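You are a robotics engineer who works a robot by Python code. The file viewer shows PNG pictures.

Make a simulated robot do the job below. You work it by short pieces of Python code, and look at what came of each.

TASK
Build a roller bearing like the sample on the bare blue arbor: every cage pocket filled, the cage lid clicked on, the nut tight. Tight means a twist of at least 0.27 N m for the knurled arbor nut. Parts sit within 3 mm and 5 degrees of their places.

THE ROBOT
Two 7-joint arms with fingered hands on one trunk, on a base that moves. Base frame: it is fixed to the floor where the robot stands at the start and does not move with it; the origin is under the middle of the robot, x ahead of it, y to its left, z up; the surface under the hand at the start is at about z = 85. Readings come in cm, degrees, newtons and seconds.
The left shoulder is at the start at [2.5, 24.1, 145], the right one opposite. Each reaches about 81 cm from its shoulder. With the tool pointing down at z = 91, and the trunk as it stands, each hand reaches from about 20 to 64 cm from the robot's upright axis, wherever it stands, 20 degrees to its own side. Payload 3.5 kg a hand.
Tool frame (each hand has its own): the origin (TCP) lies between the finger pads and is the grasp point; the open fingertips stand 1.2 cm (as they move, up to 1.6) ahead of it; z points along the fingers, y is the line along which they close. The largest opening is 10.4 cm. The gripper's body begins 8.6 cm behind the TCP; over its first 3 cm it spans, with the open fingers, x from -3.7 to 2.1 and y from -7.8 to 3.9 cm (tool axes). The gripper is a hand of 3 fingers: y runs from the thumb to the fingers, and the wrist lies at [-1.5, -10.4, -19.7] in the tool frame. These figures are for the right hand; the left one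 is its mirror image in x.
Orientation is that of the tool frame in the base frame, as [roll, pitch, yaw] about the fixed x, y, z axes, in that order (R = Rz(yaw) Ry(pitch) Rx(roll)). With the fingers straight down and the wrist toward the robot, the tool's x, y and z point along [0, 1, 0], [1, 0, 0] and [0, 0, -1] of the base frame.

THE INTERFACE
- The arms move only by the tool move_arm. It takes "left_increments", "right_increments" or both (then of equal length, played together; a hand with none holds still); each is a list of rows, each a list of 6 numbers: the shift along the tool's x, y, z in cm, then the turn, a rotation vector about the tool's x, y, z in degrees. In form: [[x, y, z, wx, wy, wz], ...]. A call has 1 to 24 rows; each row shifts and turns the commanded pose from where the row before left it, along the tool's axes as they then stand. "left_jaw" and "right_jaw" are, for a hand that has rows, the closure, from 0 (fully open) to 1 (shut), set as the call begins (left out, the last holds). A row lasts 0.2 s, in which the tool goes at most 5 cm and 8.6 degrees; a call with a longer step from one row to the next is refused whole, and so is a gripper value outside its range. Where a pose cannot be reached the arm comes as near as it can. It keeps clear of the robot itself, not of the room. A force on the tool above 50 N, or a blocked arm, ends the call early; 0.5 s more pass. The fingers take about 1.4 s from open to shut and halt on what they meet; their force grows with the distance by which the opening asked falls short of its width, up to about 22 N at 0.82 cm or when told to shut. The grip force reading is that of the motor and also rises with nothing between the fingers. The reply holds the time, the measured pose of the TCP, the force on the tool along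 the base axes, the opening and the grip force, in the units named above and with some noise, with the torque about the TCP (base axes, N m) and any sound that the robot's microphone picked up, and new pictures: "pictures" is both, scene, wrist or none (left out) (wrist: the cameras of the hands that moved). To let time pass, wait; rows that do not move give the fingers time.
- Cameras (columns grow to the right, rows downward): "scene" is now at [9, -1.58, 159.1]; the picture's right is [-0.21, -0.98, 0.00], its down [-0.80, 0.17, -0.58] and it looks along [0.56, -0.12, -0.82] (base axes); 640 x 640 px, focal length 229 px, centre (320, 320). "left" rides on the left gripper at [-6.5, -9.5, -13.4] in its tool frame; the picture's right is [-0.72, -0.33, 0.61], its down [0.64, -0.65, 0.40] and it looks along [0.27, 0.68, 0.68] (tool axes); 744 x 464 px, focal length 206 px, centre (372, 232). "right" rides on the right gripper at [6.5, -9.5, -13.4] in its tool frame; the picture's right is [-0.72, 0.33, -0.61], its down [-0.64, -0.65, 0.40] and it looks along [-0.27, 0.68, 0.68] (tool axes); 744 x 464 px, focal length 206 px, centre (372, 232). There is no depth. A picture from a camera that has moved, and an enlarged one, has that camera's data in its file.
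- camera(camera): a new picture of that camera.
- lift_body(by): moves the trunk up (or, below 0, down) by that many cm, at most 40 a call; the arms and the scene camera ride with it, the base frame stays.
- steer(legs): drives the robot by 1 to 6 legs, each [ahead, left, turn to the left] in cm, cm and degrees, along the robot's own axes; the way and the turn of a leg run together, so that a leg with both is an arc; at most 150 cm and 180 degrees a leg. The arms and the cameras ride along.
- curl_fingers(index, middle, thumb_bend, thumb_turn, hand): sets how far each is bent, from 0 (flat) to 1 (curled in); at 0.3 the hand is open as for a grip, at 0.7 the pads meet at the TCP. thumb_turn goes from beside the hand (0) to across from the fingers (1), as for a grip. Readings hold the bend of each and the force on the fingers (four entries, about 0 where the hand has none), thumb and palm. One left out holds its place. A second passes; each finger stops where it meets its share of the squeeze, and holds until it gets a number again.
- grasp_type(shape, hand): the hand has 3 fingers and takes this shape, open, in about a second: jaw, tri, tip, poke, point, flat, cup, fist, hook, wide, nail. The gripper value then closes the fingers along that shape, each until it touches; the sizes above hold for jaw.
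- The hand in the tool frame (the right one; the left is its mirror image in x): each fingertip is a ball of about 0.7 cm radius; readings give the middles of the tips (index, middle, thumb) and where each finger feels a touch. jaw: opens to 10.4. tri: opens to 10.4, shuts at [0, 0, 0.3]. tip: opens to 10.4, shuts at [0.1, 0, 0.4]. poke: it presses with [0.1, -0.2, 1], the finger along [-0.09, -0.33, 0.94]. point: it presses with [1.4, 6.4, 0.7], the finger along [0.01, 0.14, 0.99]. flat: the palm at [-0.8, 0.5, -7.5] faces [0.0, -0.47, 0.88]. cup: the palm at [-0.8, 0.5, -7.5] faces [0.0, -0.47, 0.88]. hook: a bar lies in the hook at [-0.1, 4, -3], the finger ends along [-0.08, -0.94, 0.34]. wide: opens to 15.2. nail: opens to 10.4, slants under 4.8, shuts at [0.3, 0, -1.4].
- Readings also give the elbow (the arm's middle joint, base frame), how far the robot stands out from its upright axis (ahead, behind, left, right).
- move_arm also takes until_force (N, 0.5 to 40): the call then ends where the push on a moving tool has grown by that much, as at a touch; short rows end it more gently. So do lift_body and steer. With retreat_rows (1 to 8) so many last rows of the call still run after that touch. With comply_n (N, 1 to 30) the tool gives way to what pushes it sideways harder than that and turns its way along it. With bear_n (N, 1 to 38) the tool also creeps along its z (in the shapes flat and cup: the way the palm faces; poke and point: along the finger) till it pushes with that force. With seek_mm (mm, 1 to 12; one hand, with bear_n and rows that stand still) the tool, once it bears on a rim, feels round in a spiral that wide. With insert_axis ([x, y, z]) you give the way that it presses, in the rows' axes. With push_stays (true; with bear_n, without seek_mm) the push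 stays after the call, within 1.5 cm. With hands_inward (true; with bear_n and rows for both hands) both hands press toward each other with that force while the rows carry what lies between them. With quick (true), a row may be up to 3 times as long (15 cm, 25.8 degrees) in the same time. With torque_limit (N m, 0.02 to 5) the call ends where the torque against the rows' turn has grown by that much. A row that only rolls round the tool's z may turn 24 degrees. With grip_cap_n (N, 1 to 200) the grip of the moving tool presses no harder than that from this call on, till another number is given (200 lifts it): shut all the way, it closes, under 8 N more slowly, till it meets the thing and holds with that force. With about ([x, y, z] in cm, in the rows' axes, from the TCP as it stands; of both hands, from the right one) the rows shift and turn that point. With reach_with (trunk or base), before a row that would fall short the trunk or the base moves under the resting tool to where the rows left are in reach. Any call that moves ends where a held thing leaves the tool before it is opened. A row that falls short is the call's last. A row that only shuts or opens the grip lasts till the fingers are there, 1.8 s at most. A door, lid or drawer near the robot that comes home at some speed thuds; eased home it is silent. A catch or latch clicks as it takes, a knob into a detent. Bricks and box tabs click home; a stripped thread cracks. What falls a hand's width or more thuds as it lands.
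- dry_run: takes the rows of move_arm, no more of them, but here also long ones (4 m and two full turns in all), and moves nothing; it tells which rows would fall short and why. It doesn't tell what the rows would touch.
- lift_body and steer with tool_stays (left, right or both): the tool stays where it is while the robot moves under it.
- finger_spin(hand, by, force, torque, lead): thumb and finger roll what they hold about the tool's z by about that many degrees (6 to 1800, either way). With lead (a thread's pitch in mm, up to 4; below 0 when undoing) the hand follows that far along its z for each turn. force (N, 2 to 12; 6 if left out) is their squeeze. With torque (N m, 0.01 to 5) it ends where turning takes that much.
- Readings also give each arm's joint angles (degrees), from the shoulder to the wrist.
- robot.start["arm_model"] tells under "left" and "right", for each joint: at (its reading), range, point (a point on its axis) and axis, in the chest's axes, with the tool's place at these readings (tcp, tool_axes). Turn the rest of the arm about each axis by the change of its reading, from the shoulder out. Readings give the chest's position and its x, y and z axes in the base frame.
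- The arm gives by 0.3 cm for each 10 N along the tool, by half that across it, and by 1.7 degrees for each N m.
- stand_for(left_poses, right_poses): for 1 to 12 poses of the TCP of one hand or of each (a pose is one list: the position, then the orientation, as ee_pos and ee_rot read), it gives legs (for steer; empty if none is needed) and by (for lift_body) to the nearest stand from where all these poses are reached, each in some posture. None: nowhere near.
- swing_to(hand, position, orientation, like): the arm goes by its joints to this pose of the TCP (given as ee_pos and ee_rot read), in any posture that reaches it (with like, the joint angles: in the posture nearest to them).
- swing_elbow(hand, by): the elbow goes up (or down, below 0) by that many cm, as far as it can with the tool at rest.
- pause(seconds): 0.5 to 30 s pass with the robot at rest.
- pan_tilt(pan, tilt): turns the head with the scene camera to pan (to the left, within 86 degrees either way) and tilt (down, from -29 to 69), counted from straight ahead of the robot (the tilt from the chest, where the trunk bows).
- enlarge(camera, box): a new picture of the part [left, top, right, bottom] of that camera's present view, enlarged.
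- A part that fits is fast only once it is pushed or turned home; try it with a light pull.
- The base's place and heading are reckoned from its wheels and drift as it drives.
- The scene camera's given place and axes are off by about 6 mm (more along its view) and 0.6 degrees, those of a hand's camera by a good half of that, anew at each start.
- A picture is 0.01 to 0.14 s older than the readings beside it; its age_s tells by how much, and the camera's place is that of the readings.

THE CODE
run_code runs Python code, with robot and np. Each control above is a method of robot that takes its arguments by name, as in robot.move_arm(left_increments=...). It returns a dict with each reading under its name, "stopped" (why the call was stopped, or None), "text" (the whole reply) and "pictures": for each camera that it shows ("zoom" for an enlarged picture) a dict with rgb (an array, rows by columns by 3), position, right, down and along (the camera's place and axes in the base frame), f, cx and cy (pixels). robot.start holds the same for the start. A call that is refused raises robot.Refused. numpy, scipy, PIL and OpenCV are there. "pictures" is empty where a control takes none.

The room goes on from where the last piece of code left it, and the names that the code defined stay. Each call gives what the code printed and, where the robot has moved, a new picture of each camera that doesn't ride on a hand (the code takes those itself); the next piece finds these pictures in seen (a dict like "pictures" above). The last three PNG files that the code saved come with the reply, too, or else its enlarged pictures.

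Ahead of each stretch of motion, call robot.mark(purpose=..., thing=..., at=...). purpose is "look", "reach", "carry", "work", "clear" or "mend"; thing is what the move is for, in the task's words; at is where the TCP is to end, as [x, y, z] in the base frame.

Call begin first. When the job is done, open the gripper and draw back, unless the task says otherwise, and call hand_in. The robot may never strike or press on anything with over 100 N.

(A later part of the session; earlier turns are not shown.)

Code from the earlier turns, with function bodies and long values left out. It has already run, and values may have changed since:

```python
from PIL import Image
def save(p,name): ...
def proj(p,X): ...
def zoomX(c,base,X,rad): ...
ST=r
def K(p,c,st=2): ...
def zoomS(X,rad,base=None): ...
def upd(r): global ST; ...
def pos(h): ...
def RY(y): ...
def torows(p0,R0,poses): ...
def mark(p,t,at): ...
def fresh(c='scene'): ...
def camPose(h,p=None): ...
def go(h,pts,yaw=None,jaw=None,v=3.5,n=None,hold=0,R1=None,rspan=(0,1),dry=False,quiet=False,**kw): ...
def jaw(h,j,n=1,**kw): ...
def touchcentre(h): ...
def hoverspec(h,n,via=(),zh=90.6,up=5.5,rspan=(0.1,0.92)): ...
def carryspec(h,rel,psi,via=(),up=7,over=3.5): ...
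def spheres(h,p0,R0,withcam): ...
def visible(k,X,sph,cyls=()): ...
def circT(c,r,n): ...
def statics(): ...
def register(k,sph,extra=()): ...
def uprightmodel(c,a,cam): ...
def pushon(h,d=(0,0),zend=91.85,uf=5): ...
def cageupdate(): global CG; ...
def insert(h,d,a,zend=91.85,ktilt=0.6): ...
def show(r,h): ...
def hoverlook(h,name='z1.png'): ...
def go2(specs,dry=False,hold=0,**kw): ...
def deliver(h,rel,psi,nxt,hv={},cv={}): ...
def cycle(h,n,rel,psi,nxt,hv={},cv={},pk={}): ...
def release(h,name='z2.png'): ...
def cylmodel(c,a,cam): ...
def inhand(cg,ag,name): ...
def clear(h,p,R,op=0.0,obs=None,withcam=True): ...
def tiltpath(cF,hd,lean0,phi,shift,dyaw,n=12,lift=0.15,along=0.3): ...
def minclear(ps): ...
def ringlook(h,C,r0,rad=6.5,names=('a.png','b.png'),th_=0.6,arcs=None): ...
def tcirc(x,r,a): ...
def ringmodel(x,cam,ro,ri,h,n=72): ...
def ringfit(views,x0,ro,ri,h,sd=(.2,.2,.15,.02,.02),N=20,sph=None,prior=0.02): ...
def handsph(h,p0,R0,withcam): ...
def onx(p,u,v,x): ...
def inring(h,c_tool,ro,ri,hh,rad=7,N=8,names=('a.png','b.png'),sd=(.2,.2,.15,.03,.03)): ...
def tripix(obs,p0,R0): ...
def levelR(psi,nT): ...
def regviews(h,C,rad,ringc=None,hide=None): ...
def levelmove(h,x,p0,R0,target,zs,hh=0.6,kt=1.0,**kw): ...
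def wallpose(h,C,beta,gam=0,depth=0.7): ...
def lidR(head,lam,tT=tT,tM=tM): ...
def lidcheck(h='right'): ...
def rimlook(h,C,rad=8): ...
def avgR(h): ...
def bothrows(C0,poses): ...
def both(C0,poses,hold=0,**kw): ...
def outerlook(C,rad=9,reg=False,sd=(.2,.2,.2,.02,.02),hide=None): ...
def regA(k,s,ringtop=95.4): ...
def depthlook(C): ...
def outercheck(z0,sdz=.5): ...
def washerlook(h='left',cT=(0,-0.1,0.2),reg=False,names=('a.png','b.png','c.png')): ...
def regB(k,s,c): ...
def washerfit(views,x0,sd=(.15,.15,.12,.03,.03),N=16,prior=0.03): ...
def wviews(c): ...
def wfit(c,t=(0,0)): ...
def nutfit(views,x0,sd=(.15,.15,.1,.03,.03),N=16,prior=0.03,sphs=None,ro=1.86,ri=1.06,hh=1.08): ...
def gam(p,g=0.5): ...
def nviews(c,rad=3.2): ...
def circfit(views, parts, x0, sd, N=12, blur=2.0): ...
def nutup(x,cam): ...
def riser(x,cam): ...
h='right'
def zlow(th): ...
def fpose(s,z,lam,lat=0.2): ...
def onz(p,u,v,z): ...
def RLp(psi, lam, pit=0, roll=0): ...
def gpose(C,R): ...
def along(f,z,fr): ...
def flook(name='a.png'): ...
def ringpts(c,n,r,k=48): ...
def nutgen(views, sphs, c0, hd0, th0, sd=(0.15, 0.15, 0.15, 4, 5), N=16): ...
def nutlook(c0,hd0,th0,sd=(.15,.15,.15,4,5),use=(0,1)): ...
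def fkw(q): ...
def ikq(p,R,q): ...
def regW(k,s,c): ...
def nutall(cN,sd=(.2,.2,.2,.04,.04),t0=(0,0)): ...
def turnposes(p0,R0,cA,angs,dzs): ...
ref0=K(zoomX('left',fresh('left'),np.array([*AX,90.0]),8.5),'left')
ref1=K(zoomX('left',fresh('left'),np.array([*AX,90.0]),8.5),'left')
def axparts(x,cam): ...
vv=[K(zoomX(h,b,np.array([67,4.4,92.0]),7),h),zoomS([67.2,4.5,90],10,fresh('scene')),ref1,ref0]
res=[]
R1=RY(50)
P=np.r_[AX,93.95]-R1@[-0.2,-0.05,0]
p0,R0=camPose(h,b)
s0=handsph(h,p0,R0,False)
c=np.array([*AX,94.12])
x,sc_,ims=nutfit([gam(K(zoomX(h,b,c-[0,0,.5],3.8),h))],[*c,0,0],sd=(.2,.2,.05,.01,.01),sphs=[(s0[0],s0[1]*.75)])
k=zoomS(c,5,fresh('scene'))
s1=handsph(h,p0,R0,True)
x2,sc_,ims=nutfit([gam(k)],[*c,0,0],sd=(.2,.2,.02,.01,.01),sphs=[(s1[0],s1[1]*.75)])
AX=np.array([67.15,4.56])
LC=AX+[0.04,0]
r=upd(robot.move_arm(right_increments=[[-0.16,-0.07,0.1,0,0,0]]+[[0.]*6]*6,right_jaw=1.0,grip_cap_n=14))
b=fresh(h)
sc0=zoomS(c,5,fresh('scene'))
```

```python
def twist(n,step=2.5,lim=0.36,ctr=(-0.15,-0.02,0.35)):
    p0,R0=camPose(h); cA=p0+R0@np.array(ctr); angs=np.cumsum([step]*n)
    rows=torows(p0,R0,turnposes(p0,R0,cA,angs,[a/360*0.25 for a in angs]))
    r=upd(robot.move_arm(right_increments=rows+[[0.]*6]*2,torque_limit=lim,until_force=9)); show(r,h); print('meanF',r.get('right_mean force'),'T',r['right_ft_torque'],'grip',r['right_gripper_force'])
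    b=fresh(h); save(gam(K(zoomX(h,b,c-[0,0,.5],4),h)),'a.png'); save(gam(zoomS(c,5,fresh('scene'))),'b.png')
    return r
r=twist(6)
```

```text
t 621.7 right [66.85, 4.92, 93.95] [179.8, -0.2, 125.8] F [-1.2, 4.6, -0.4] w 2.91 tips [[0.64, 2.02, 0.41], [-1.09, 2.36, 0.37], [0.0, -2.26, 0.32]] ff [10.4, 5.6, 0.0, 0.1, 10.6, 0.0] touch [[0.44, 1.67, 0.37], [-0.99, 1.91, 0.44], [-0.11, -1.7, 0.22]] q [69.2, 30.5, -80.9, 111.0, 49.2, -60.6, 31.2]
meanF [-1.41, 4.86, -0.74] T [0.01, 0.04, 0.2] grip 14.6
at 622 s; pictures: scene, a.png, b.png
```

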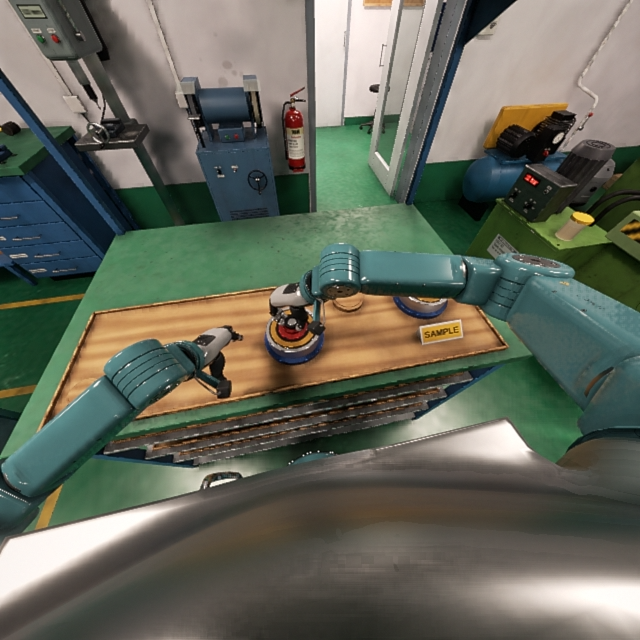

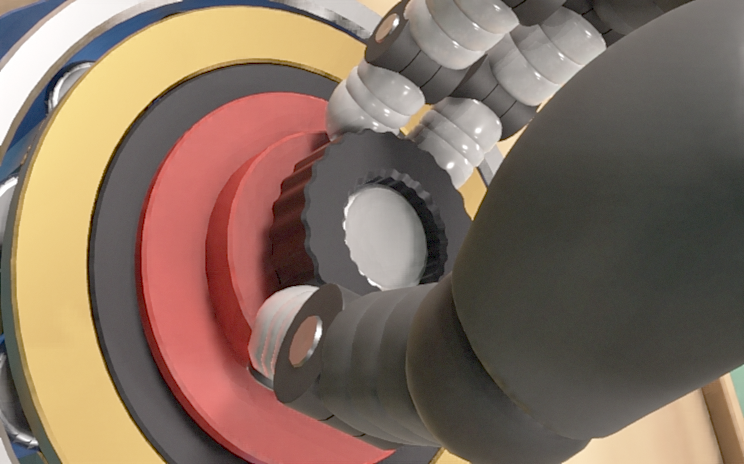

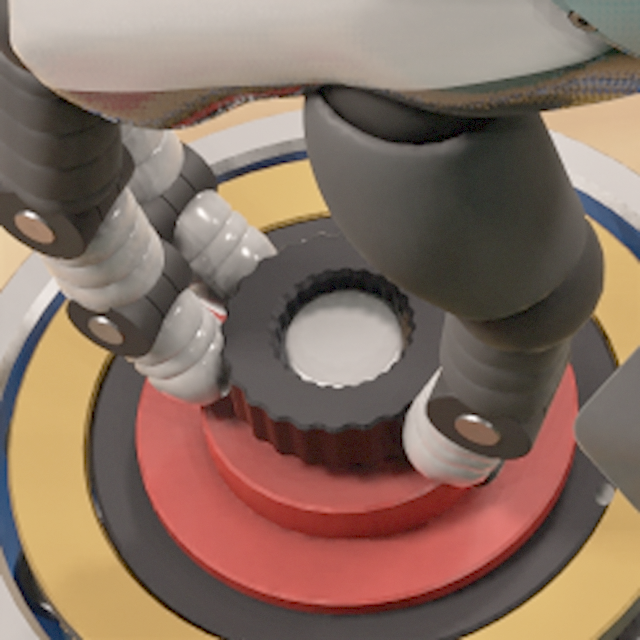

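```python
r=upd(robot.move_arm(right_increments=[[-0.18,0.0,0,0,0,0],[-0.17,0.0,0,0,0,0]]+[[0.]*6]*3,right_jaw=1.0,grip_cap_n=200,until_force=12)); show(r,h); print('meanF',r.get('right_mean force'),'T',r['right_ft_torque'],'grip',r['right_gripper_force'])
def circ3(t):
    P=np.array([a[:2] for a in t]); A_=2*(P[1:]-P[0]); b_=(P[1:]**2).sum(1)-(P[0]**2).sum(); c_=np.linalg.solve(A_,b_); return c_,np.linalg.norm(P[0]-c_)
print(circ3(r['right_fingertips']))
b=fresh(h); p0,R0=camPose(h,b); s0=handsph(h,p0,R0,False)
x,sc_,ims=nutfit([gam(K(zoomX(h,b,c-[0,0,.5],3.8),h))],[*AX,94.1,0,0],sd=(.2,.2,.05,.01,.01),sphs=[(s0[0],s0[1]*.75)]); print(p0,x,sc_,R0.T@(x[:3]-p0)); save(ims[0],'a.png')
sc1=zoomS(c,5,fresh('scene')); save(gam(sc1),'b.png')
```

```text
t 623.1 right [66.82, 4.95, 93.94] [179.7, -0.4, 126.0] F [-2.2, 11.5, 0.9] w 2.83 tips [[0.55, 2.01, 0.4], [-1.09, 2.36, 0.37], [0.4, -2.12, 0.35]] ff [15.5, 8.7, 0.0, 0.0, 16.4, 0.0] touch [[0.37, 1.64, 0.39], [-0.99, 1.92, 0.43], [0.13, -1.59, 0.33]] q [69.1, 30.7, -80.8, 110.9, 49.6, -60.2, 30.8]
meanF [-3.04, 10.89, 0.09] T [0.01, 0.04, 0.21] grip 21.9
(array([-0.74, -0.01]), np.float64(2.396814360747647))
[66.89  5.03 93.93] [67.15  4.47 94.1  -0.   -0.  ] 2.115478382053734 [-0.61 -0.12 -0.18]
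at 623 s; pictures: scene, a.png, b.png
```

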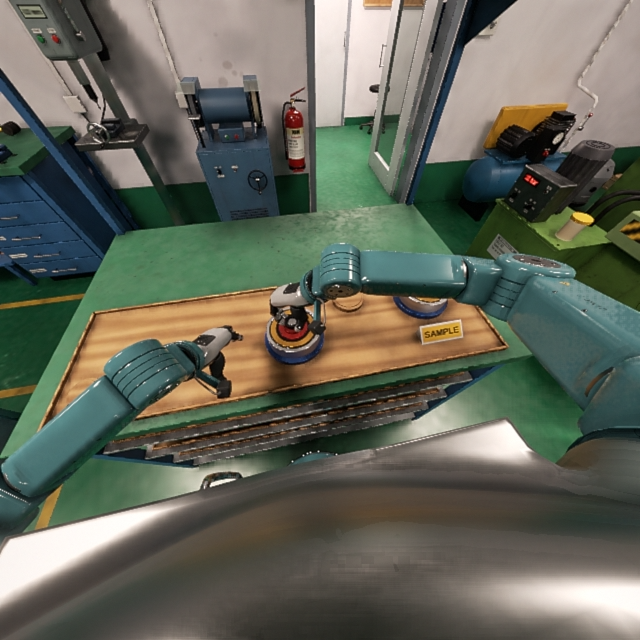

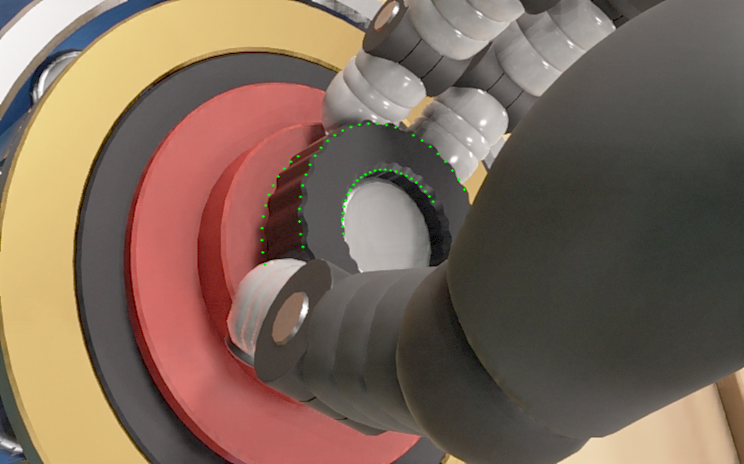

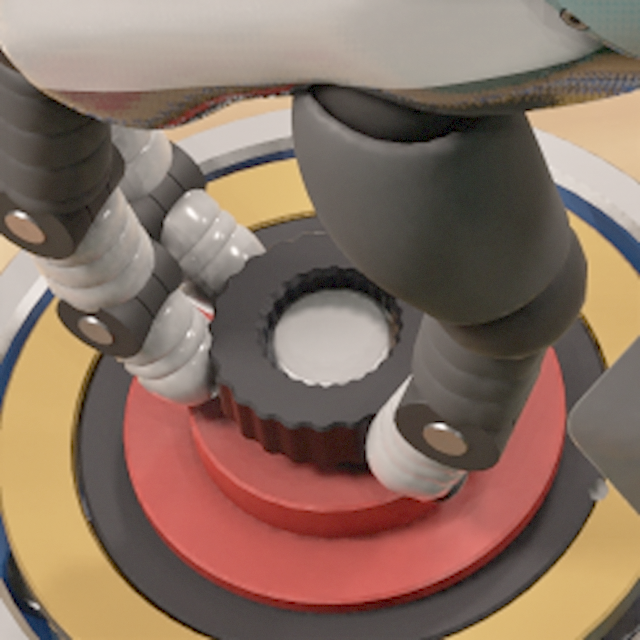

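```python
mark('mend','knurled arbor nut',pos(h))
r=jaw(h,0.47,n=4); print(r['right_ft_torque'])
def nutT():
    b=fresh(h); p0,R0=camPose(h,b); s0=handsph(h,p0,R0,False); c=np.array([*AX,94.1])
    x,sc_,ims=nutfit([gam(K(zoomX(h,b,c-[0,0,.5],3.8),h))],[*AX,94.1,0,0],sd=(.2,.2,.05,.01,.01),sphs=[(s0[0],s0[1]*.75)]); t=R0.T@(x[:3]-p0); print(p0,x,round(sc_,2),'nut in tool',t); save(ims[0],'a.png')
    k=zoomS(c,5,fresh('scene')); s1=handsph(h,p0,R0,True)
    x2,sc_,ims=nutfit([gam(k)],[*c,0,0],sd=(.2,.2,.02,.01,.01),sphs=[(s1[0],s1[1]*.75)]); print(x2,round(sc_,2)); save(gam(k),'b.png')
    return t
t=nutT()
```

```text
t 626.3 right [66.78, 5.08, 93.91] [179.8, -0.7, 126.0] F [-0.4, 0.0, 0.3] w 5.38 tips [[0.61, 3.39, 0.37], [-1.16, 3.4, 0.44], [0.09, -3.59, 0.3]] ff [0.1, 0.1, 0.1, 0.0, 0.0, 0.0] touch None q [69.0, 30.4, -80.7, 110.9, 49.6, -60.4, 30.9]
[-0.01, -0.01, 0.0]
[66.76  5.19 94.03] [67.19  4.5  94.11 -0.   -0.  ] 2.78 nut in tool [-0.81 -0.05 -0.09]
[67.18  4.55 94.1   0.    0.  ] 3.13
at 626 s; pictures: scene, a.png, b.png
```

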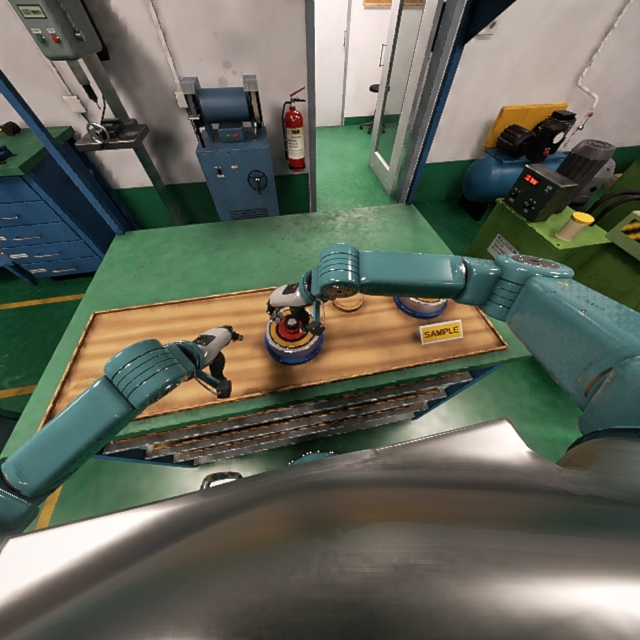

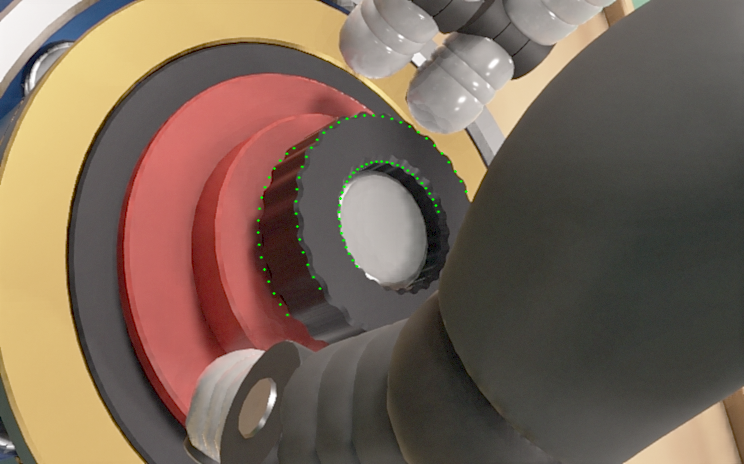

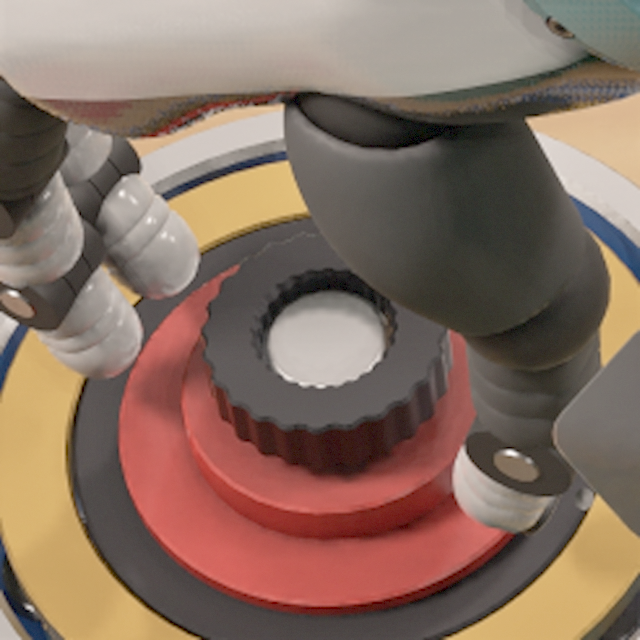

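```python
mark('reach','knurled arbor nut',[AX[0],AX[1],93.9])
p0,R0=camPose(h); cN=p0+R0@t; R1=RY(46); P=cN-R1@[0.05,-0.15,-0.2]
r=go(h,[P],R1=R1,n=3,hold=1); t=nutT()
```

```text
t 627.3 right [67.61, 3.88, 94.0] [-179.7, 0.4, 135.3] F [-0.6, 0.0, -1.2] w 5.38 tips [[0.61, 3.39, 0.37], [-1.16, 3.4, 0.44], [0.09, -3.59, 0.3]] ff [0.1, 0.1, 0.1, 0.0, 0.0, 0.0] touch None q [71.4, 31.3, -81.4, 106.0, 59.9, -55.9, 15.0]
   cam-pose [67.85  3.78 93.9 ] err [ 0.52 -0.79 -0.01] rot err [-0.62 -0.15 -0.86]
[67.85  3.78 93.9 ] [67.27  4.4  94.05  0.01  0.  ] 4.25 nut in tool [ 0.84  0.02 -0.16]
[67.17  4.57 94.1   0.    0.  ] 3.91
at 627 s; pictures: scene, a.png, b.png
```

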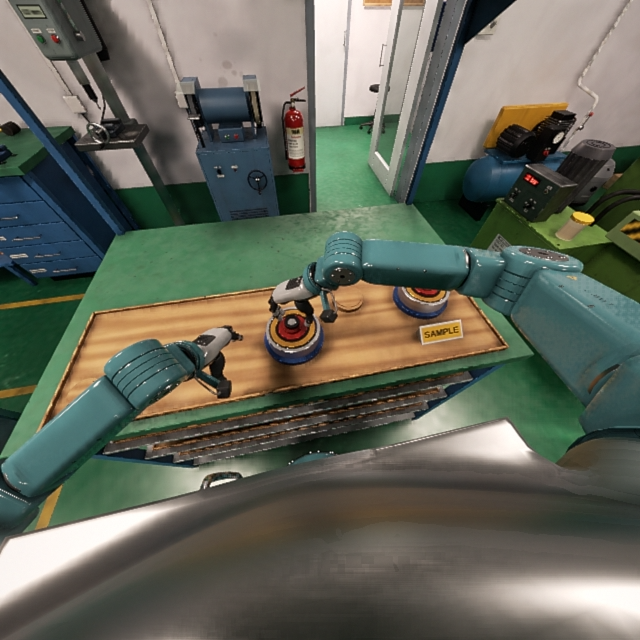

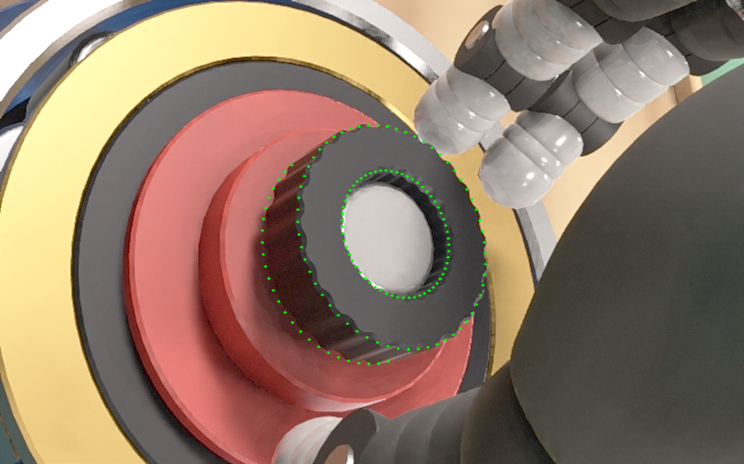

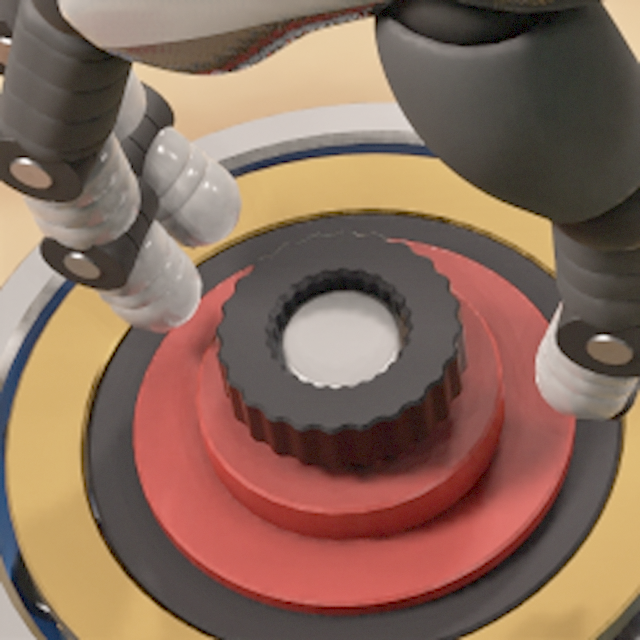

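```python
p0,R0=camPose(h); cN=p0+R0@t; R1=RY(46); P=cN-R1@[0.05,-0.13,-0.2]
r=go(h,[P],R1=R1,n=2,hold=1); t=nutT()
```

```text
t 628.0 right [67.32, 4.6, 93.83] [-180.0, -0.2, 135.9] F [-0.9, 0.7, -0.2] w 5.38 tips [[0.61, 3.39, 0.37], [-1.16, 3.4, 0.44], [0.09, -3.59, 0.3]] ff [0.0, 0.0, 0.1, 0.0, 0.1, 0.1] touch None q [71.1, 31.0, -81.5, 106.4, 60.2, -55.6, 14.8]
   cam-pose [67.45  4.49 93.92] err [0.06 0.03 0.07] rot err [-0.08  0.14 -0.05]
[67.45  4.49 93.92] [67.33  4.41 94.11  0.    0.  ] 3.69 nut in tool [ 0.04 -0.14 -0.19]
[67.17  4.54 94.1   0.    0.  ] 3.95
at 628 s; pictures: scene, a.png, b.png
```

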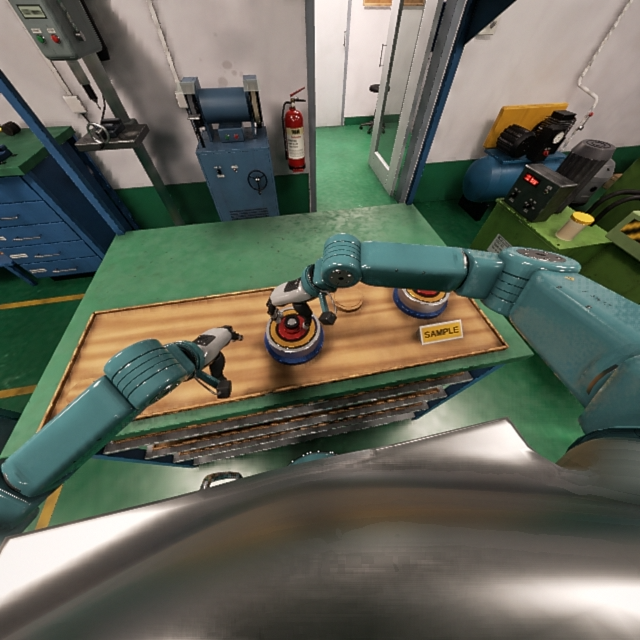

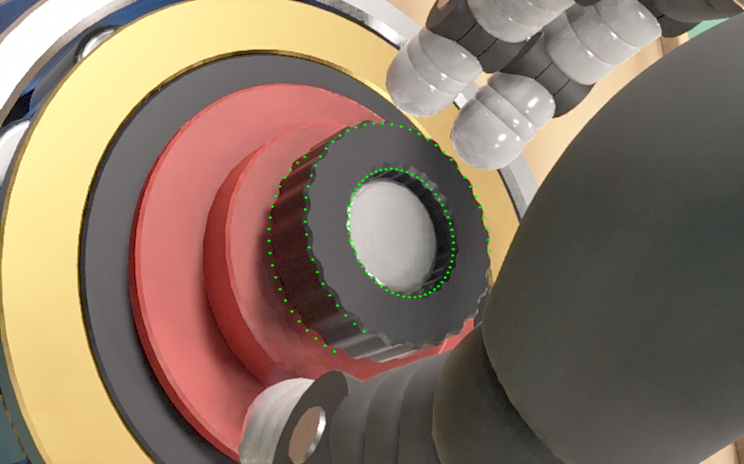

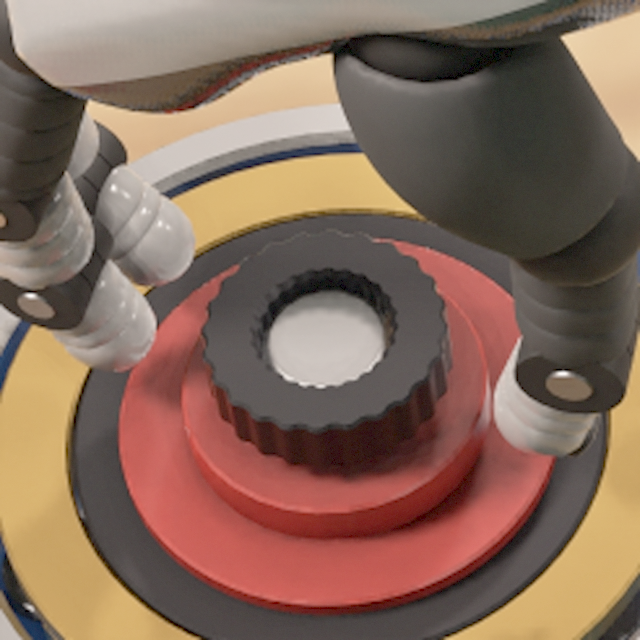

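```python
mark('work','knurled arbor nut',pos(h)); c=np.array([*AX,94.1])
r=jaw(h,1.0,n=5,grip_cap_n=200)
def rep(r):
    p0,R0=camPose(h); cc_,rr=circ3(r['right_fingertips']); F=np.array(r.get('right_mean force') or r['right_ft_force']); T=np.array(r['right_ft_torque'])
    rv=R0@np.r_[cc_,0.35]/100
    print('centre',cc_.round(2),round(rr,2),'F tool',(R0.T@F).round(1),'T',T,'Tnut',round(T[2]-np.cross(rv,np.array(r['right_ft_force']))[2],3),'grip',r['right_gripper_force'])
rep(r)
sc2=zoomS(c,5,fresh('scene')); save(gam(sc2),'b.png')
```

```text
t 630.3 right [67.56, 4.31, 93.93] [-179.9, 0.1, 135.9] F [2.3, -10.7, 17.0] w 2.17 tips [[0.65, 2.01, 0.41], [-1.16, 1.49, 0.31], [-0.5, -1.81, 0.22]] ff [14.1, 3.8, 0.0, 0.0, 18.0, 0.1] touch [[0.72, 1.91, 0.39], [-0.96, 1.35, 0.29], [-0.5, -1.6, 0.13]] q [71.2, 31.2, -81.4, 106.3, 60.1, -55.6, 14.7]
centre [0.23 0.05] 2.0 F tool [-1.4 -0.6 -0.9] T [ 0.1  -0.68 -0.18] Tnut -0.189 grip 21.7
at 631 s; pictures: scene, b.png
```

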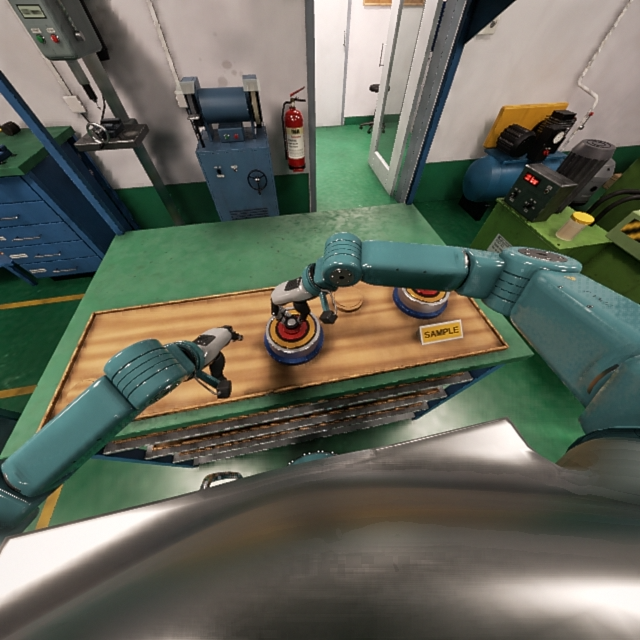

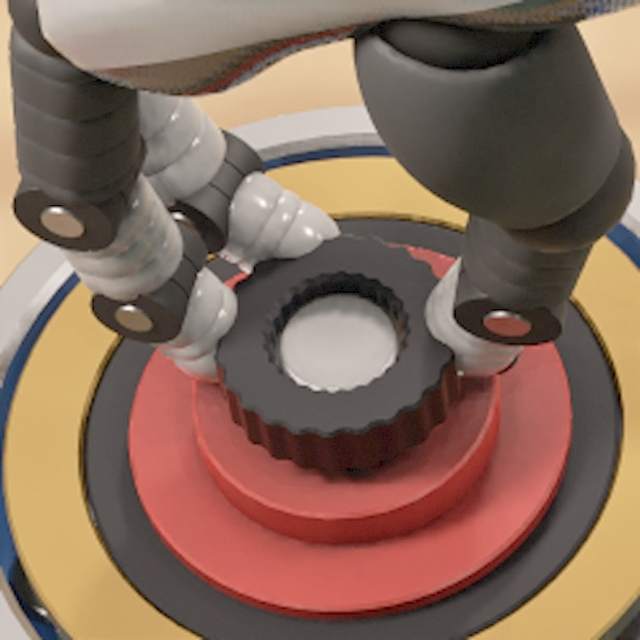

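```python
fresh(h); show(ST,h) if 'text' in ST and 'time_s' in ST else None
mark('mend','knurled arbor nut',pos(h))
r=jaw(h,0.45,n=3); t=nutT()
```

```text
t 630.3 right [67.56, 4.31, 93.93] [-179.9, 0.1, 135.9] F [2.3, -10.7, 17.0] w 2.17 tips [[0.65, 2.01, 0.41], [-1.16, 1.49, 0.31], [-0.5, -1.81, 0.22]] ff [14.1, 3.8, 0.0, 0.0, 18.0, 0.1] touch [[0.72, 1.91, 0.39], [-0.96, 1.35, 0.29], [-0.5, -1.6, 0.13]] q [71.2, 31.2, -81.4, 106.3, 60.1, -55.6, 14.7]
t 633.0 right [67.6, 4.29, 93.98] [179.9, 0.3, 135.8] F [0.6, 0.8, 0.3] w 5.78 tips [[0.62, 3.57, 0.4], [-1.08, 3.58, 0.36], [-0.02, -3.63, 0.3]] ff [0.0, 0.0, 0.0, 0.1, 0.0, 0.0] touch None q [71.2, 31.3, -81.3, 106.4, 60.0, -55.5, 14.7]
[67.53  4.16 93.89] [67.06  4.43 94.07  0.01  0.  ] 3.88 nut in tool [ 0.53 -0.13 -0.18]
[67.11  4.63 94.1  -0.    0.01] 3.9
at 633 s; pictures: scene, a.png, b.png
```

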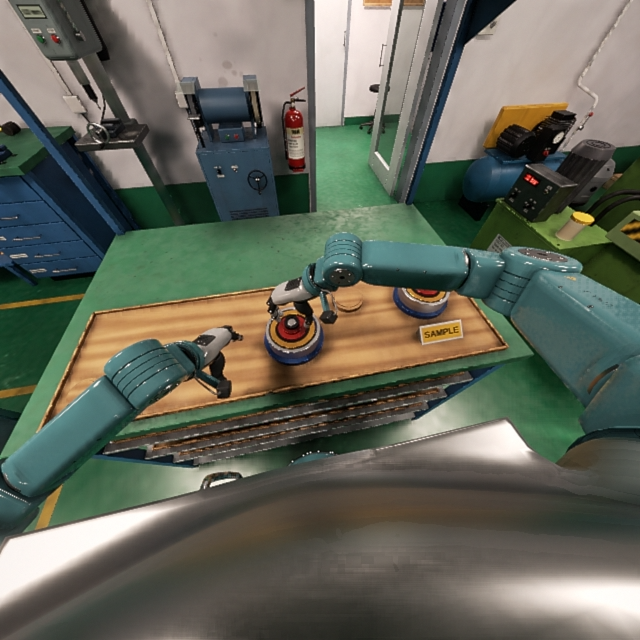

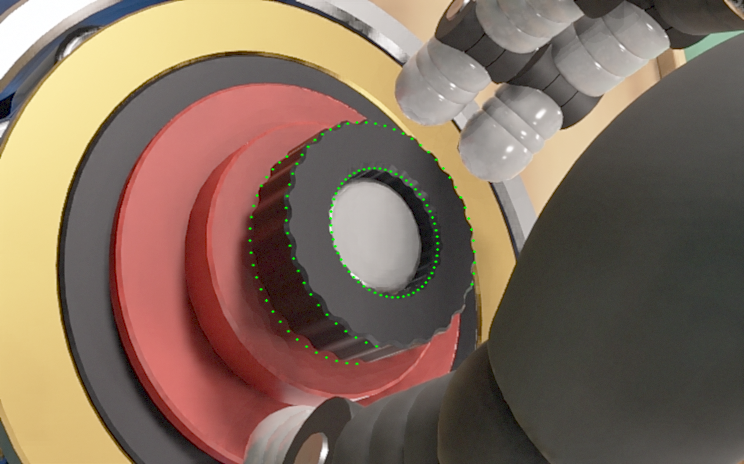

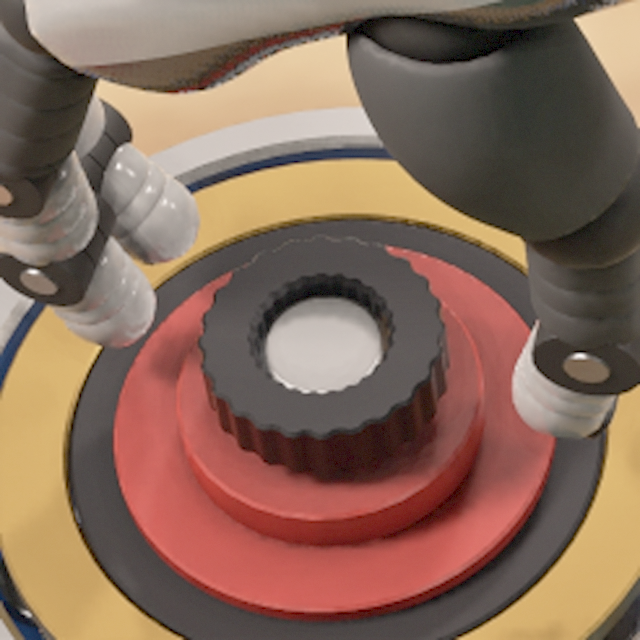

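```python
mark('reach','knurled arbor nut',[AX[0],AX[1],93.9])
r=upd(robot.move_arm(right_increments=[[0.02,0.02,0,0,0,-3],[0.02,0.02,0,0,0,-3],[0.]*6],right_jaw=0.52,grip_cap_n=10)); show(r,h); t=nutT()
```

```text
t 634.1 right [67.35, 4.55, 93.93] [179.9, 0.2, 142.2] F [0.0, 0.2, -0.9] w 4.76 tips [[0.58, 3.16, 0.38], [-1.05, 3.14, 0.39], [0.09, -3.12, 0.29]] ff [0.0, 0.1, 0.0, 0.1, 0.0, 0.1] touch None q [71.9, 30.9, -81.8, 104.5, 65.9, -54.0, 5.6]
[67.22  4.46 93.89] [67.04  4.4  94.07  0.01  0.  ] 3.49 nut in tool [ 0.1  -0.16 -0.18]
[67.11  4.61 94.1  -0.    0.  ] 3.84
at 634 s; pictures: scene, a.png, b.png
```

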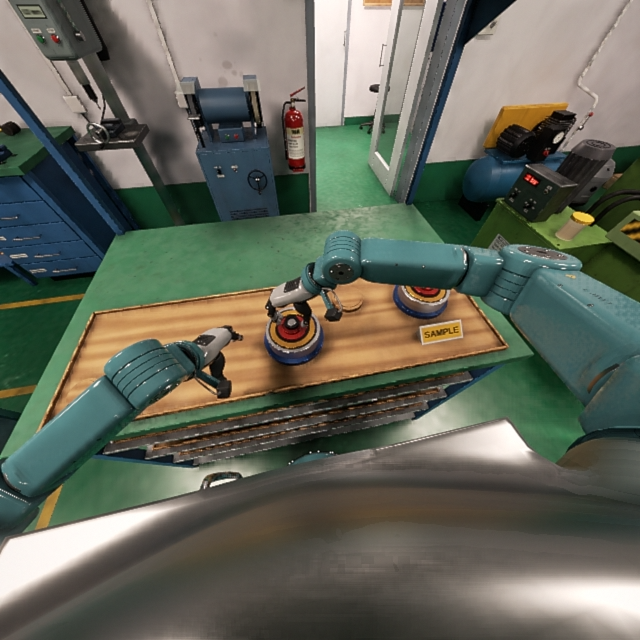

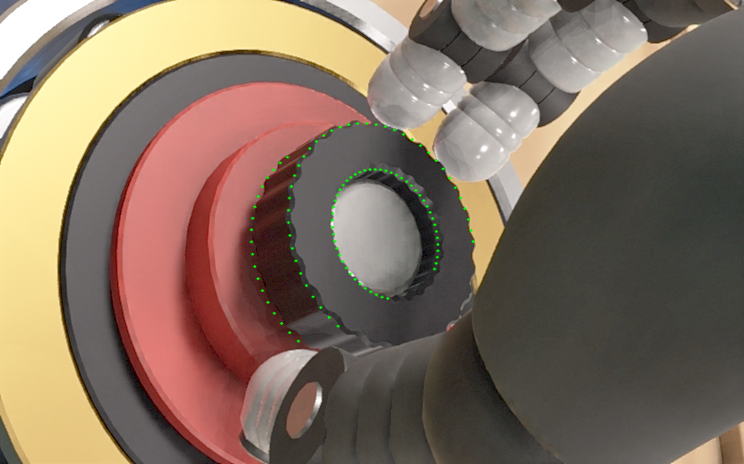

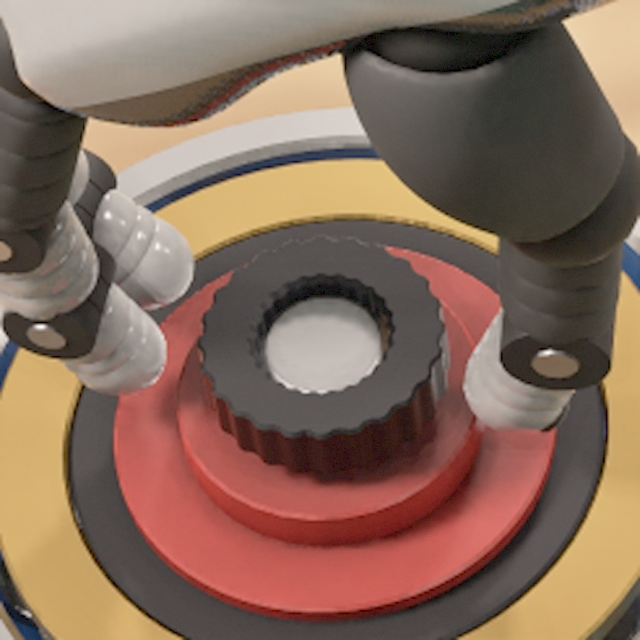

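```python
mark('work','knurled arbor nut',pos(h))
r=upd(robot.move_arm(right_increments=[[0.15,0.0,0,0,0,0]]+[[0.]*6]*5,right_jaw=1.0,grip_cap_n=7)); show(r,h); rep(r)
r=jaw(h,1.0,n=3,grip_cap_n=15); rep(r)
sc2=zoomS(c,5,fresh('scene')); save(gam(sc2),'b.png')
```

```text
t 635.8 right [67.19, 4.57, 93.92] [179.9, 0.2, 142.2] F [0.6, 0.2, 0.2] w 2.74 tips [[0.58, 1.99, 0.42], [-1.12, 1.86, 0.45], [-0.04, -2.2, 0.34]] ff [2.6, 0.9, 0.1, 0.1, 3.4, 0.0] touch [[0.6, 1.75, 0.39], [-1.0, 1.62, 0.34], [0.0, -1.91, 0.25]] q [71.8, 31.0, -81.8, 104.7, 65.7, -54.0, 5.8]
centre [-0.12 -0.05] 2.15 F tool [-0.3  0.3 -0.2] T [-0.01  0.   -0.02] Tnut -0.021 grip 5.4
t 636.5 right [67.2, 4.56, 93.92] [179.9, 0.2, 142.2] F [0.2, 0.1, 0.5] w 2.39 tips [[0.68, 1.89, 0.33], [-1.16, 1.73, 0.4], [-0.04, -2.11, 0.28]] ff [6.9, 2.5, 0.1, 0.0, 9.4, 0.0] touch [[0.6, 1.77, 0.34], [-0.95, 1.59, 0.34], [0.02, -1.9, 0.32]] q [71.8, 31.0, -81.8, 104.7, 65.8, -54.0, 5.8]
centre [-0.08 -0.04] 2.07 F tool [-0.1  0.1 -0.8] T [0.03 0.02 0.02] Tnut 0.02 grip 10.9
at 637 s; pictures: scene, b.png
```

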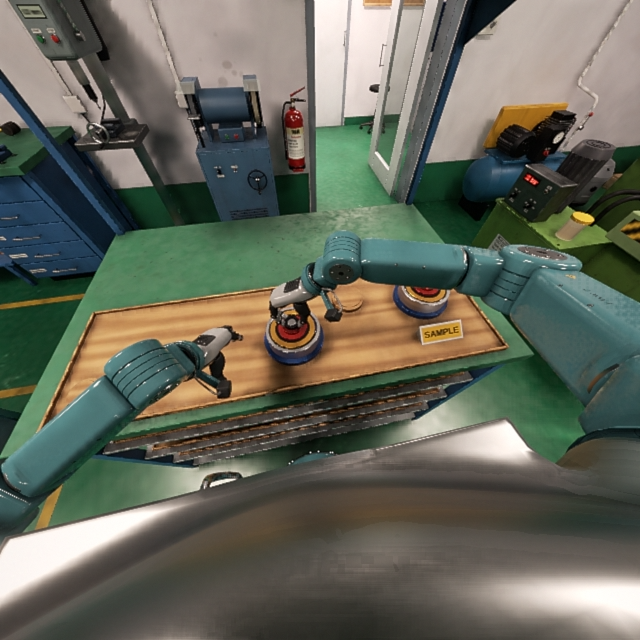

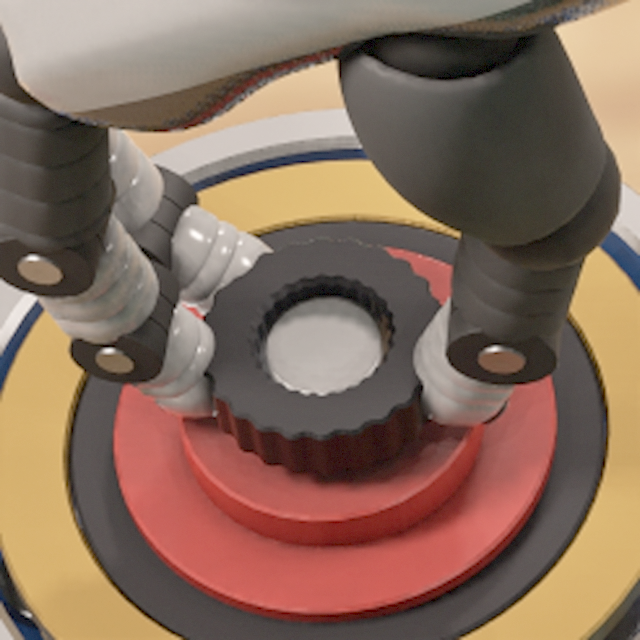

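```python
r=twist(5,step=2.5,lim=0.36,ctr=(-0.1,-0.04,0.35)); rep(r)
save(gam(K(zoomX('left',fresh('left'),c-[0,0,1],3.5),'left'),.6),'c.png')
```

```text
t 638.6 right [67.12, 4.67, 93.93] [-180.0, 0.0, 130.1] F [1.8, 0.6, 2.9] w 2.22 tips [[0.57, 1.82, 0.41], [-1.03, 1.79, 0.34], [-0.32, -2.08, 0.38]] ff [13.2, 5.2, 0.0, 0.0, 14.3, 0.1] touch [[0.59, 1.68, 0.57], [-0.95, 1.6, 0.31], [-0.3, -1.96, 0.24]] q [69.6, 30.8, -80.6, 109.1, 53.5, -58.6, 24.2]
meanF [1.32, 1.6, 2.57] T [0.06, -0.04, 0.27] grip 14.6
centre [-0.2  -0.06] 2.03 F tool [ 0.4  2.  -2.6] T [ 0.06 -0.04  0.27] Tnut 0.266 grip 14.6
at 639 s; pictures: scene, a.png, b.png, c.png
```

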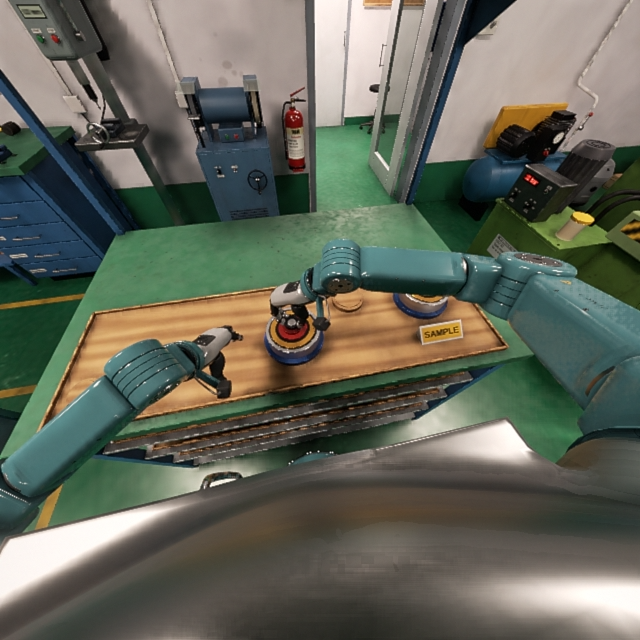

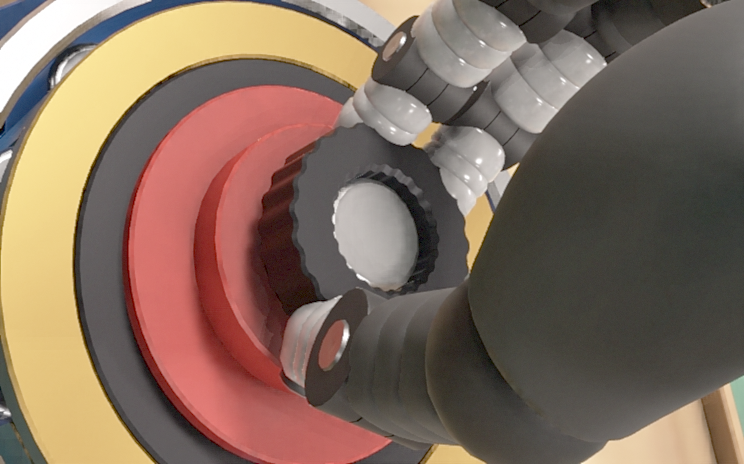

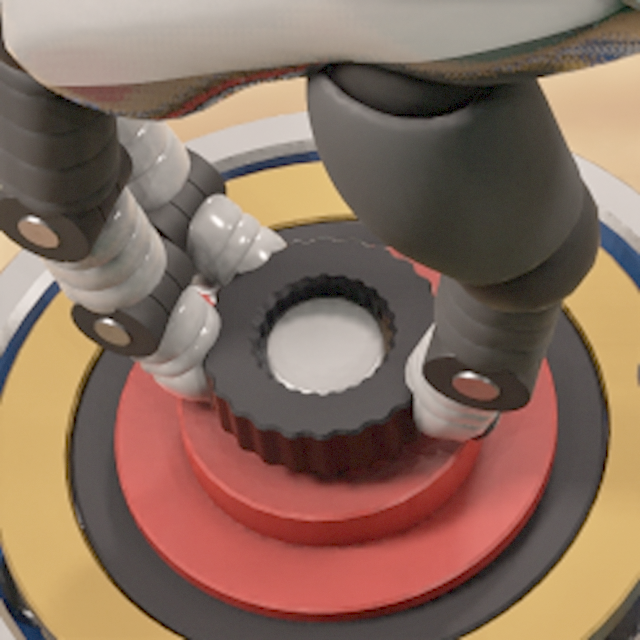

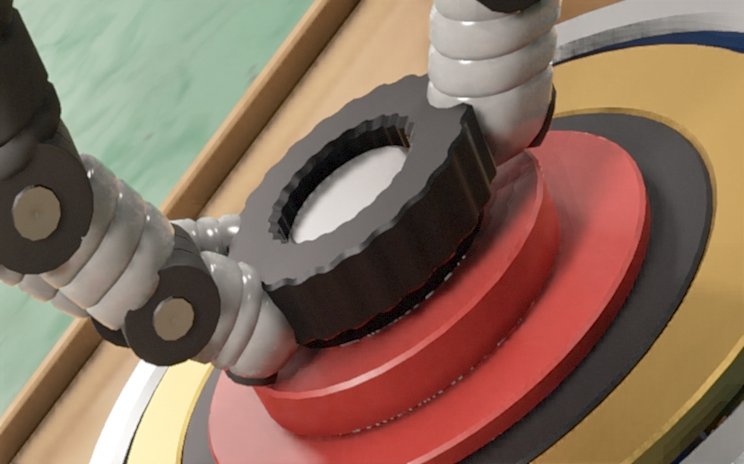

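```python
p0,R0=camPose(h); cA=p0+R0@np.array([-0.15,-0.05,0.35]); angs=[0.5,2.0,4,6,8]
rows=torows(p0,R0,turnposes(p0,R0,cA,angs,[-0.03,-0.06,-0.07,-0.07,-0.07]))
r=upd(robot.move_arm(right_increments=rows+[[0.]*6]*2,right_jaw=1.0,grip_cap_n=19,torque_limit=0.14,until_force=8)); show(r,h); rep(r)
b=fresh(h); save(gam(K(zoomX(h,b,c-[0,0,.5],4),h)),'a.png'); sc3=zoomS(c,5,fresh('scene')); save(gam(sc3),'b.png')
save(gam(K(zoomX('left',fresh('left'),c-[0,0,1],3.5),'left'),.6),'c.png')
```

```text
t 640.2 right [67.16, 4.71, 93.93] [-179.9, 0.0, 122.0] F [-1.7, 1.2, 0.7] w 2.16 tips [[0.78, 1.65, 0.44], [-1.18, 1.76, 0.24], [0.55, -2.0, 0.27]] ff [11.5, 8.0, 0.0, 0.0, 16.8, 0.1] touch [[0.73, 1.57, 0.48], [-1.14, 1.66, 0.23], [0.51, -1.77, 0.36]] q [68.0, 29.8, -79.7, 111.1, 46.3, -63.2, 35.0]
centre [-0.3  -0.11] 2.07 F tool [ 1.   0.2 -0.3] T [-0.04 -0.02  0.03] Tnut 0.035 grip 18.9
at 640 s; pictures: scene, a.png, b.png, c.png
```

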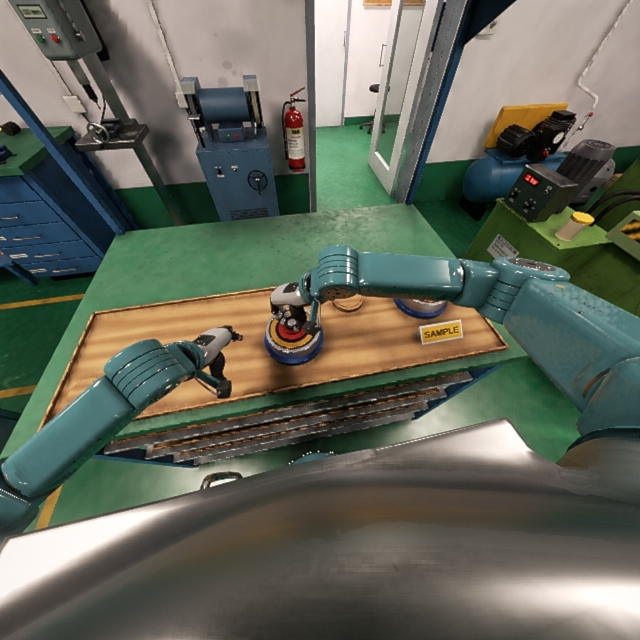

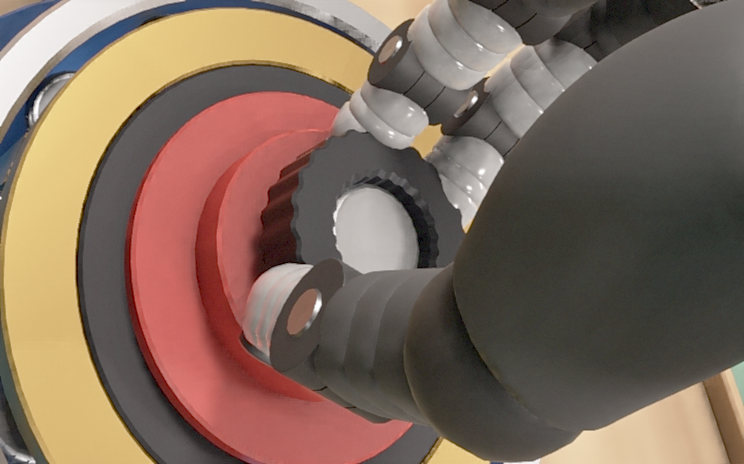

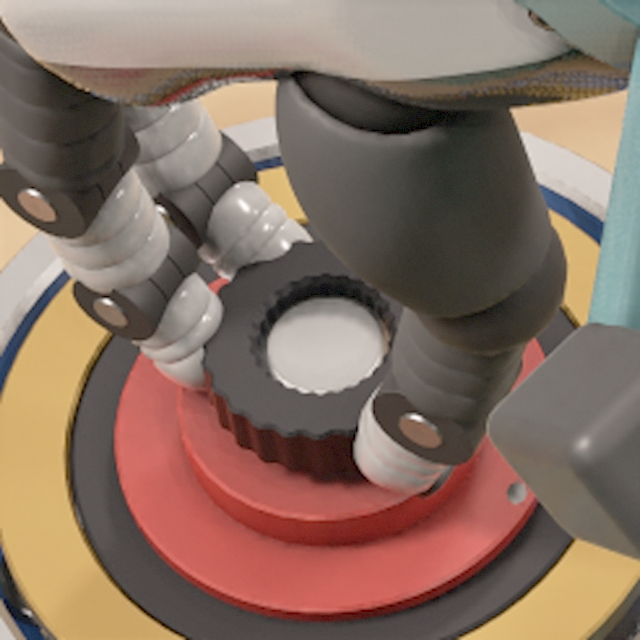

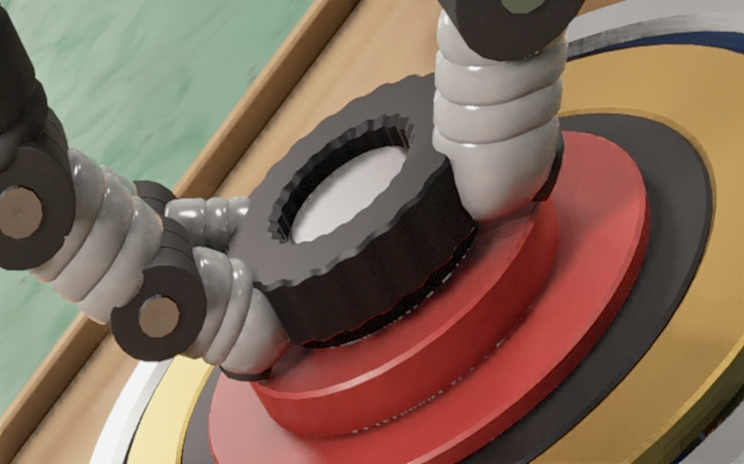

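```python
from scipy.ndimage import map_coordinates
def unwrap(k,cn,a0=120,a1=250,zs=(93.2,94.0),r_=1.86,n=520):
    a=np.radians(np.linspace(a0,a1,n)); out=[]
    for z in np.linspace(zs[1],zs[0],30):
        X=np.stack([cn[0]+r_*np.cos(a),cn[1]+r_*np.sin(a),np.full(n,z)],1); uv=proj(k,X)
        out.append(map_coordinates(k['rgb'].astype(float).mean(2),[uv[:,1]-.5,uv[:,0]-.5],order=1))
    for rr in np.linspace(2.0,1.6,24):
        X=np.stack([cn[0]+rr*np.cos(a),cn[1]+rr*np.sin(a),np.full(n,94.1)],1); uv=proj(k,X)
        out.append(map_coordinates(k['rgb'].astype(float).mean(2),[uv[:,1]-.5,uv[:,0]-.5],order=1))
    return np.degrees(a),np.array(out)
strips=[]
for nm,k in (('sc0',sc0),('sc1',sc1),('sc2',sc2),('sc3',sc3)):
    def holep(x,cam):
        X,T=circT([x[0],x[1],94.1],1.08,48)[:2]; X2,T2=circT([x[0],x[1],92.6],2.37,72)[:2]; ok=np.cos(np.linspace(0,2*np.pi,72,endpoint=False)-np.radians(160))>0.75
        return np.concatenate([X,X2[ok]]),np.concatenate([T,T2[ok]])
    cn,sc_,_=circfit([gam(k)],holep,AX,[.08,.08],N=6)
    a,im=unwrap(k,cn); sel=(a>135)&(a<180)
    ph=[]
    for rows_ in (slice(2,14),slice(36,46)):
        s_=im[rows_].mean(0)[sel]; s_=s_-np.polyval(np.polyfit(a[sel],s_,2),a[sel]); z_=(s_*np.exp(-1j*24*np.radians(a[sel]))).mean(); ph.append((round(-np.degrees(np.angle(z_))/24%15,1),round(abs(z_),2)))
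    print(nm,cn,ph); strips.append(np.clip(255*(im/110)**0.6,0,255)); strips.append(np.full((4,im.shape[1]),255))
Image.fromarray(np.concatenate(strips).astype('uint8')).resize((1040,2*sum(len(s_) for s_ in strips))).save('a.png')
```

```text
sc0 [67.15  4.55] [(np.float64(14.9), np.float64(0.34)), (np.float64(1.8), np.float64(3.01))]
sc1 [67.16  4.55] [(np.float64(11.8), np.float64(8.11)), (np.float64(0.5), np.float64(5.39))]
sc2 [67.08  4.61] [(np.float64(3.0), np.float64(0.46)), (np.float64(5.4), np.float64(3.21))]
sc3 [67.07  4.6 ] [(np.float64(8.5), np.float64(8.07)), (np.float64(11.3), np.float64(5.85))]
at 640 s; pictures: a.png
```

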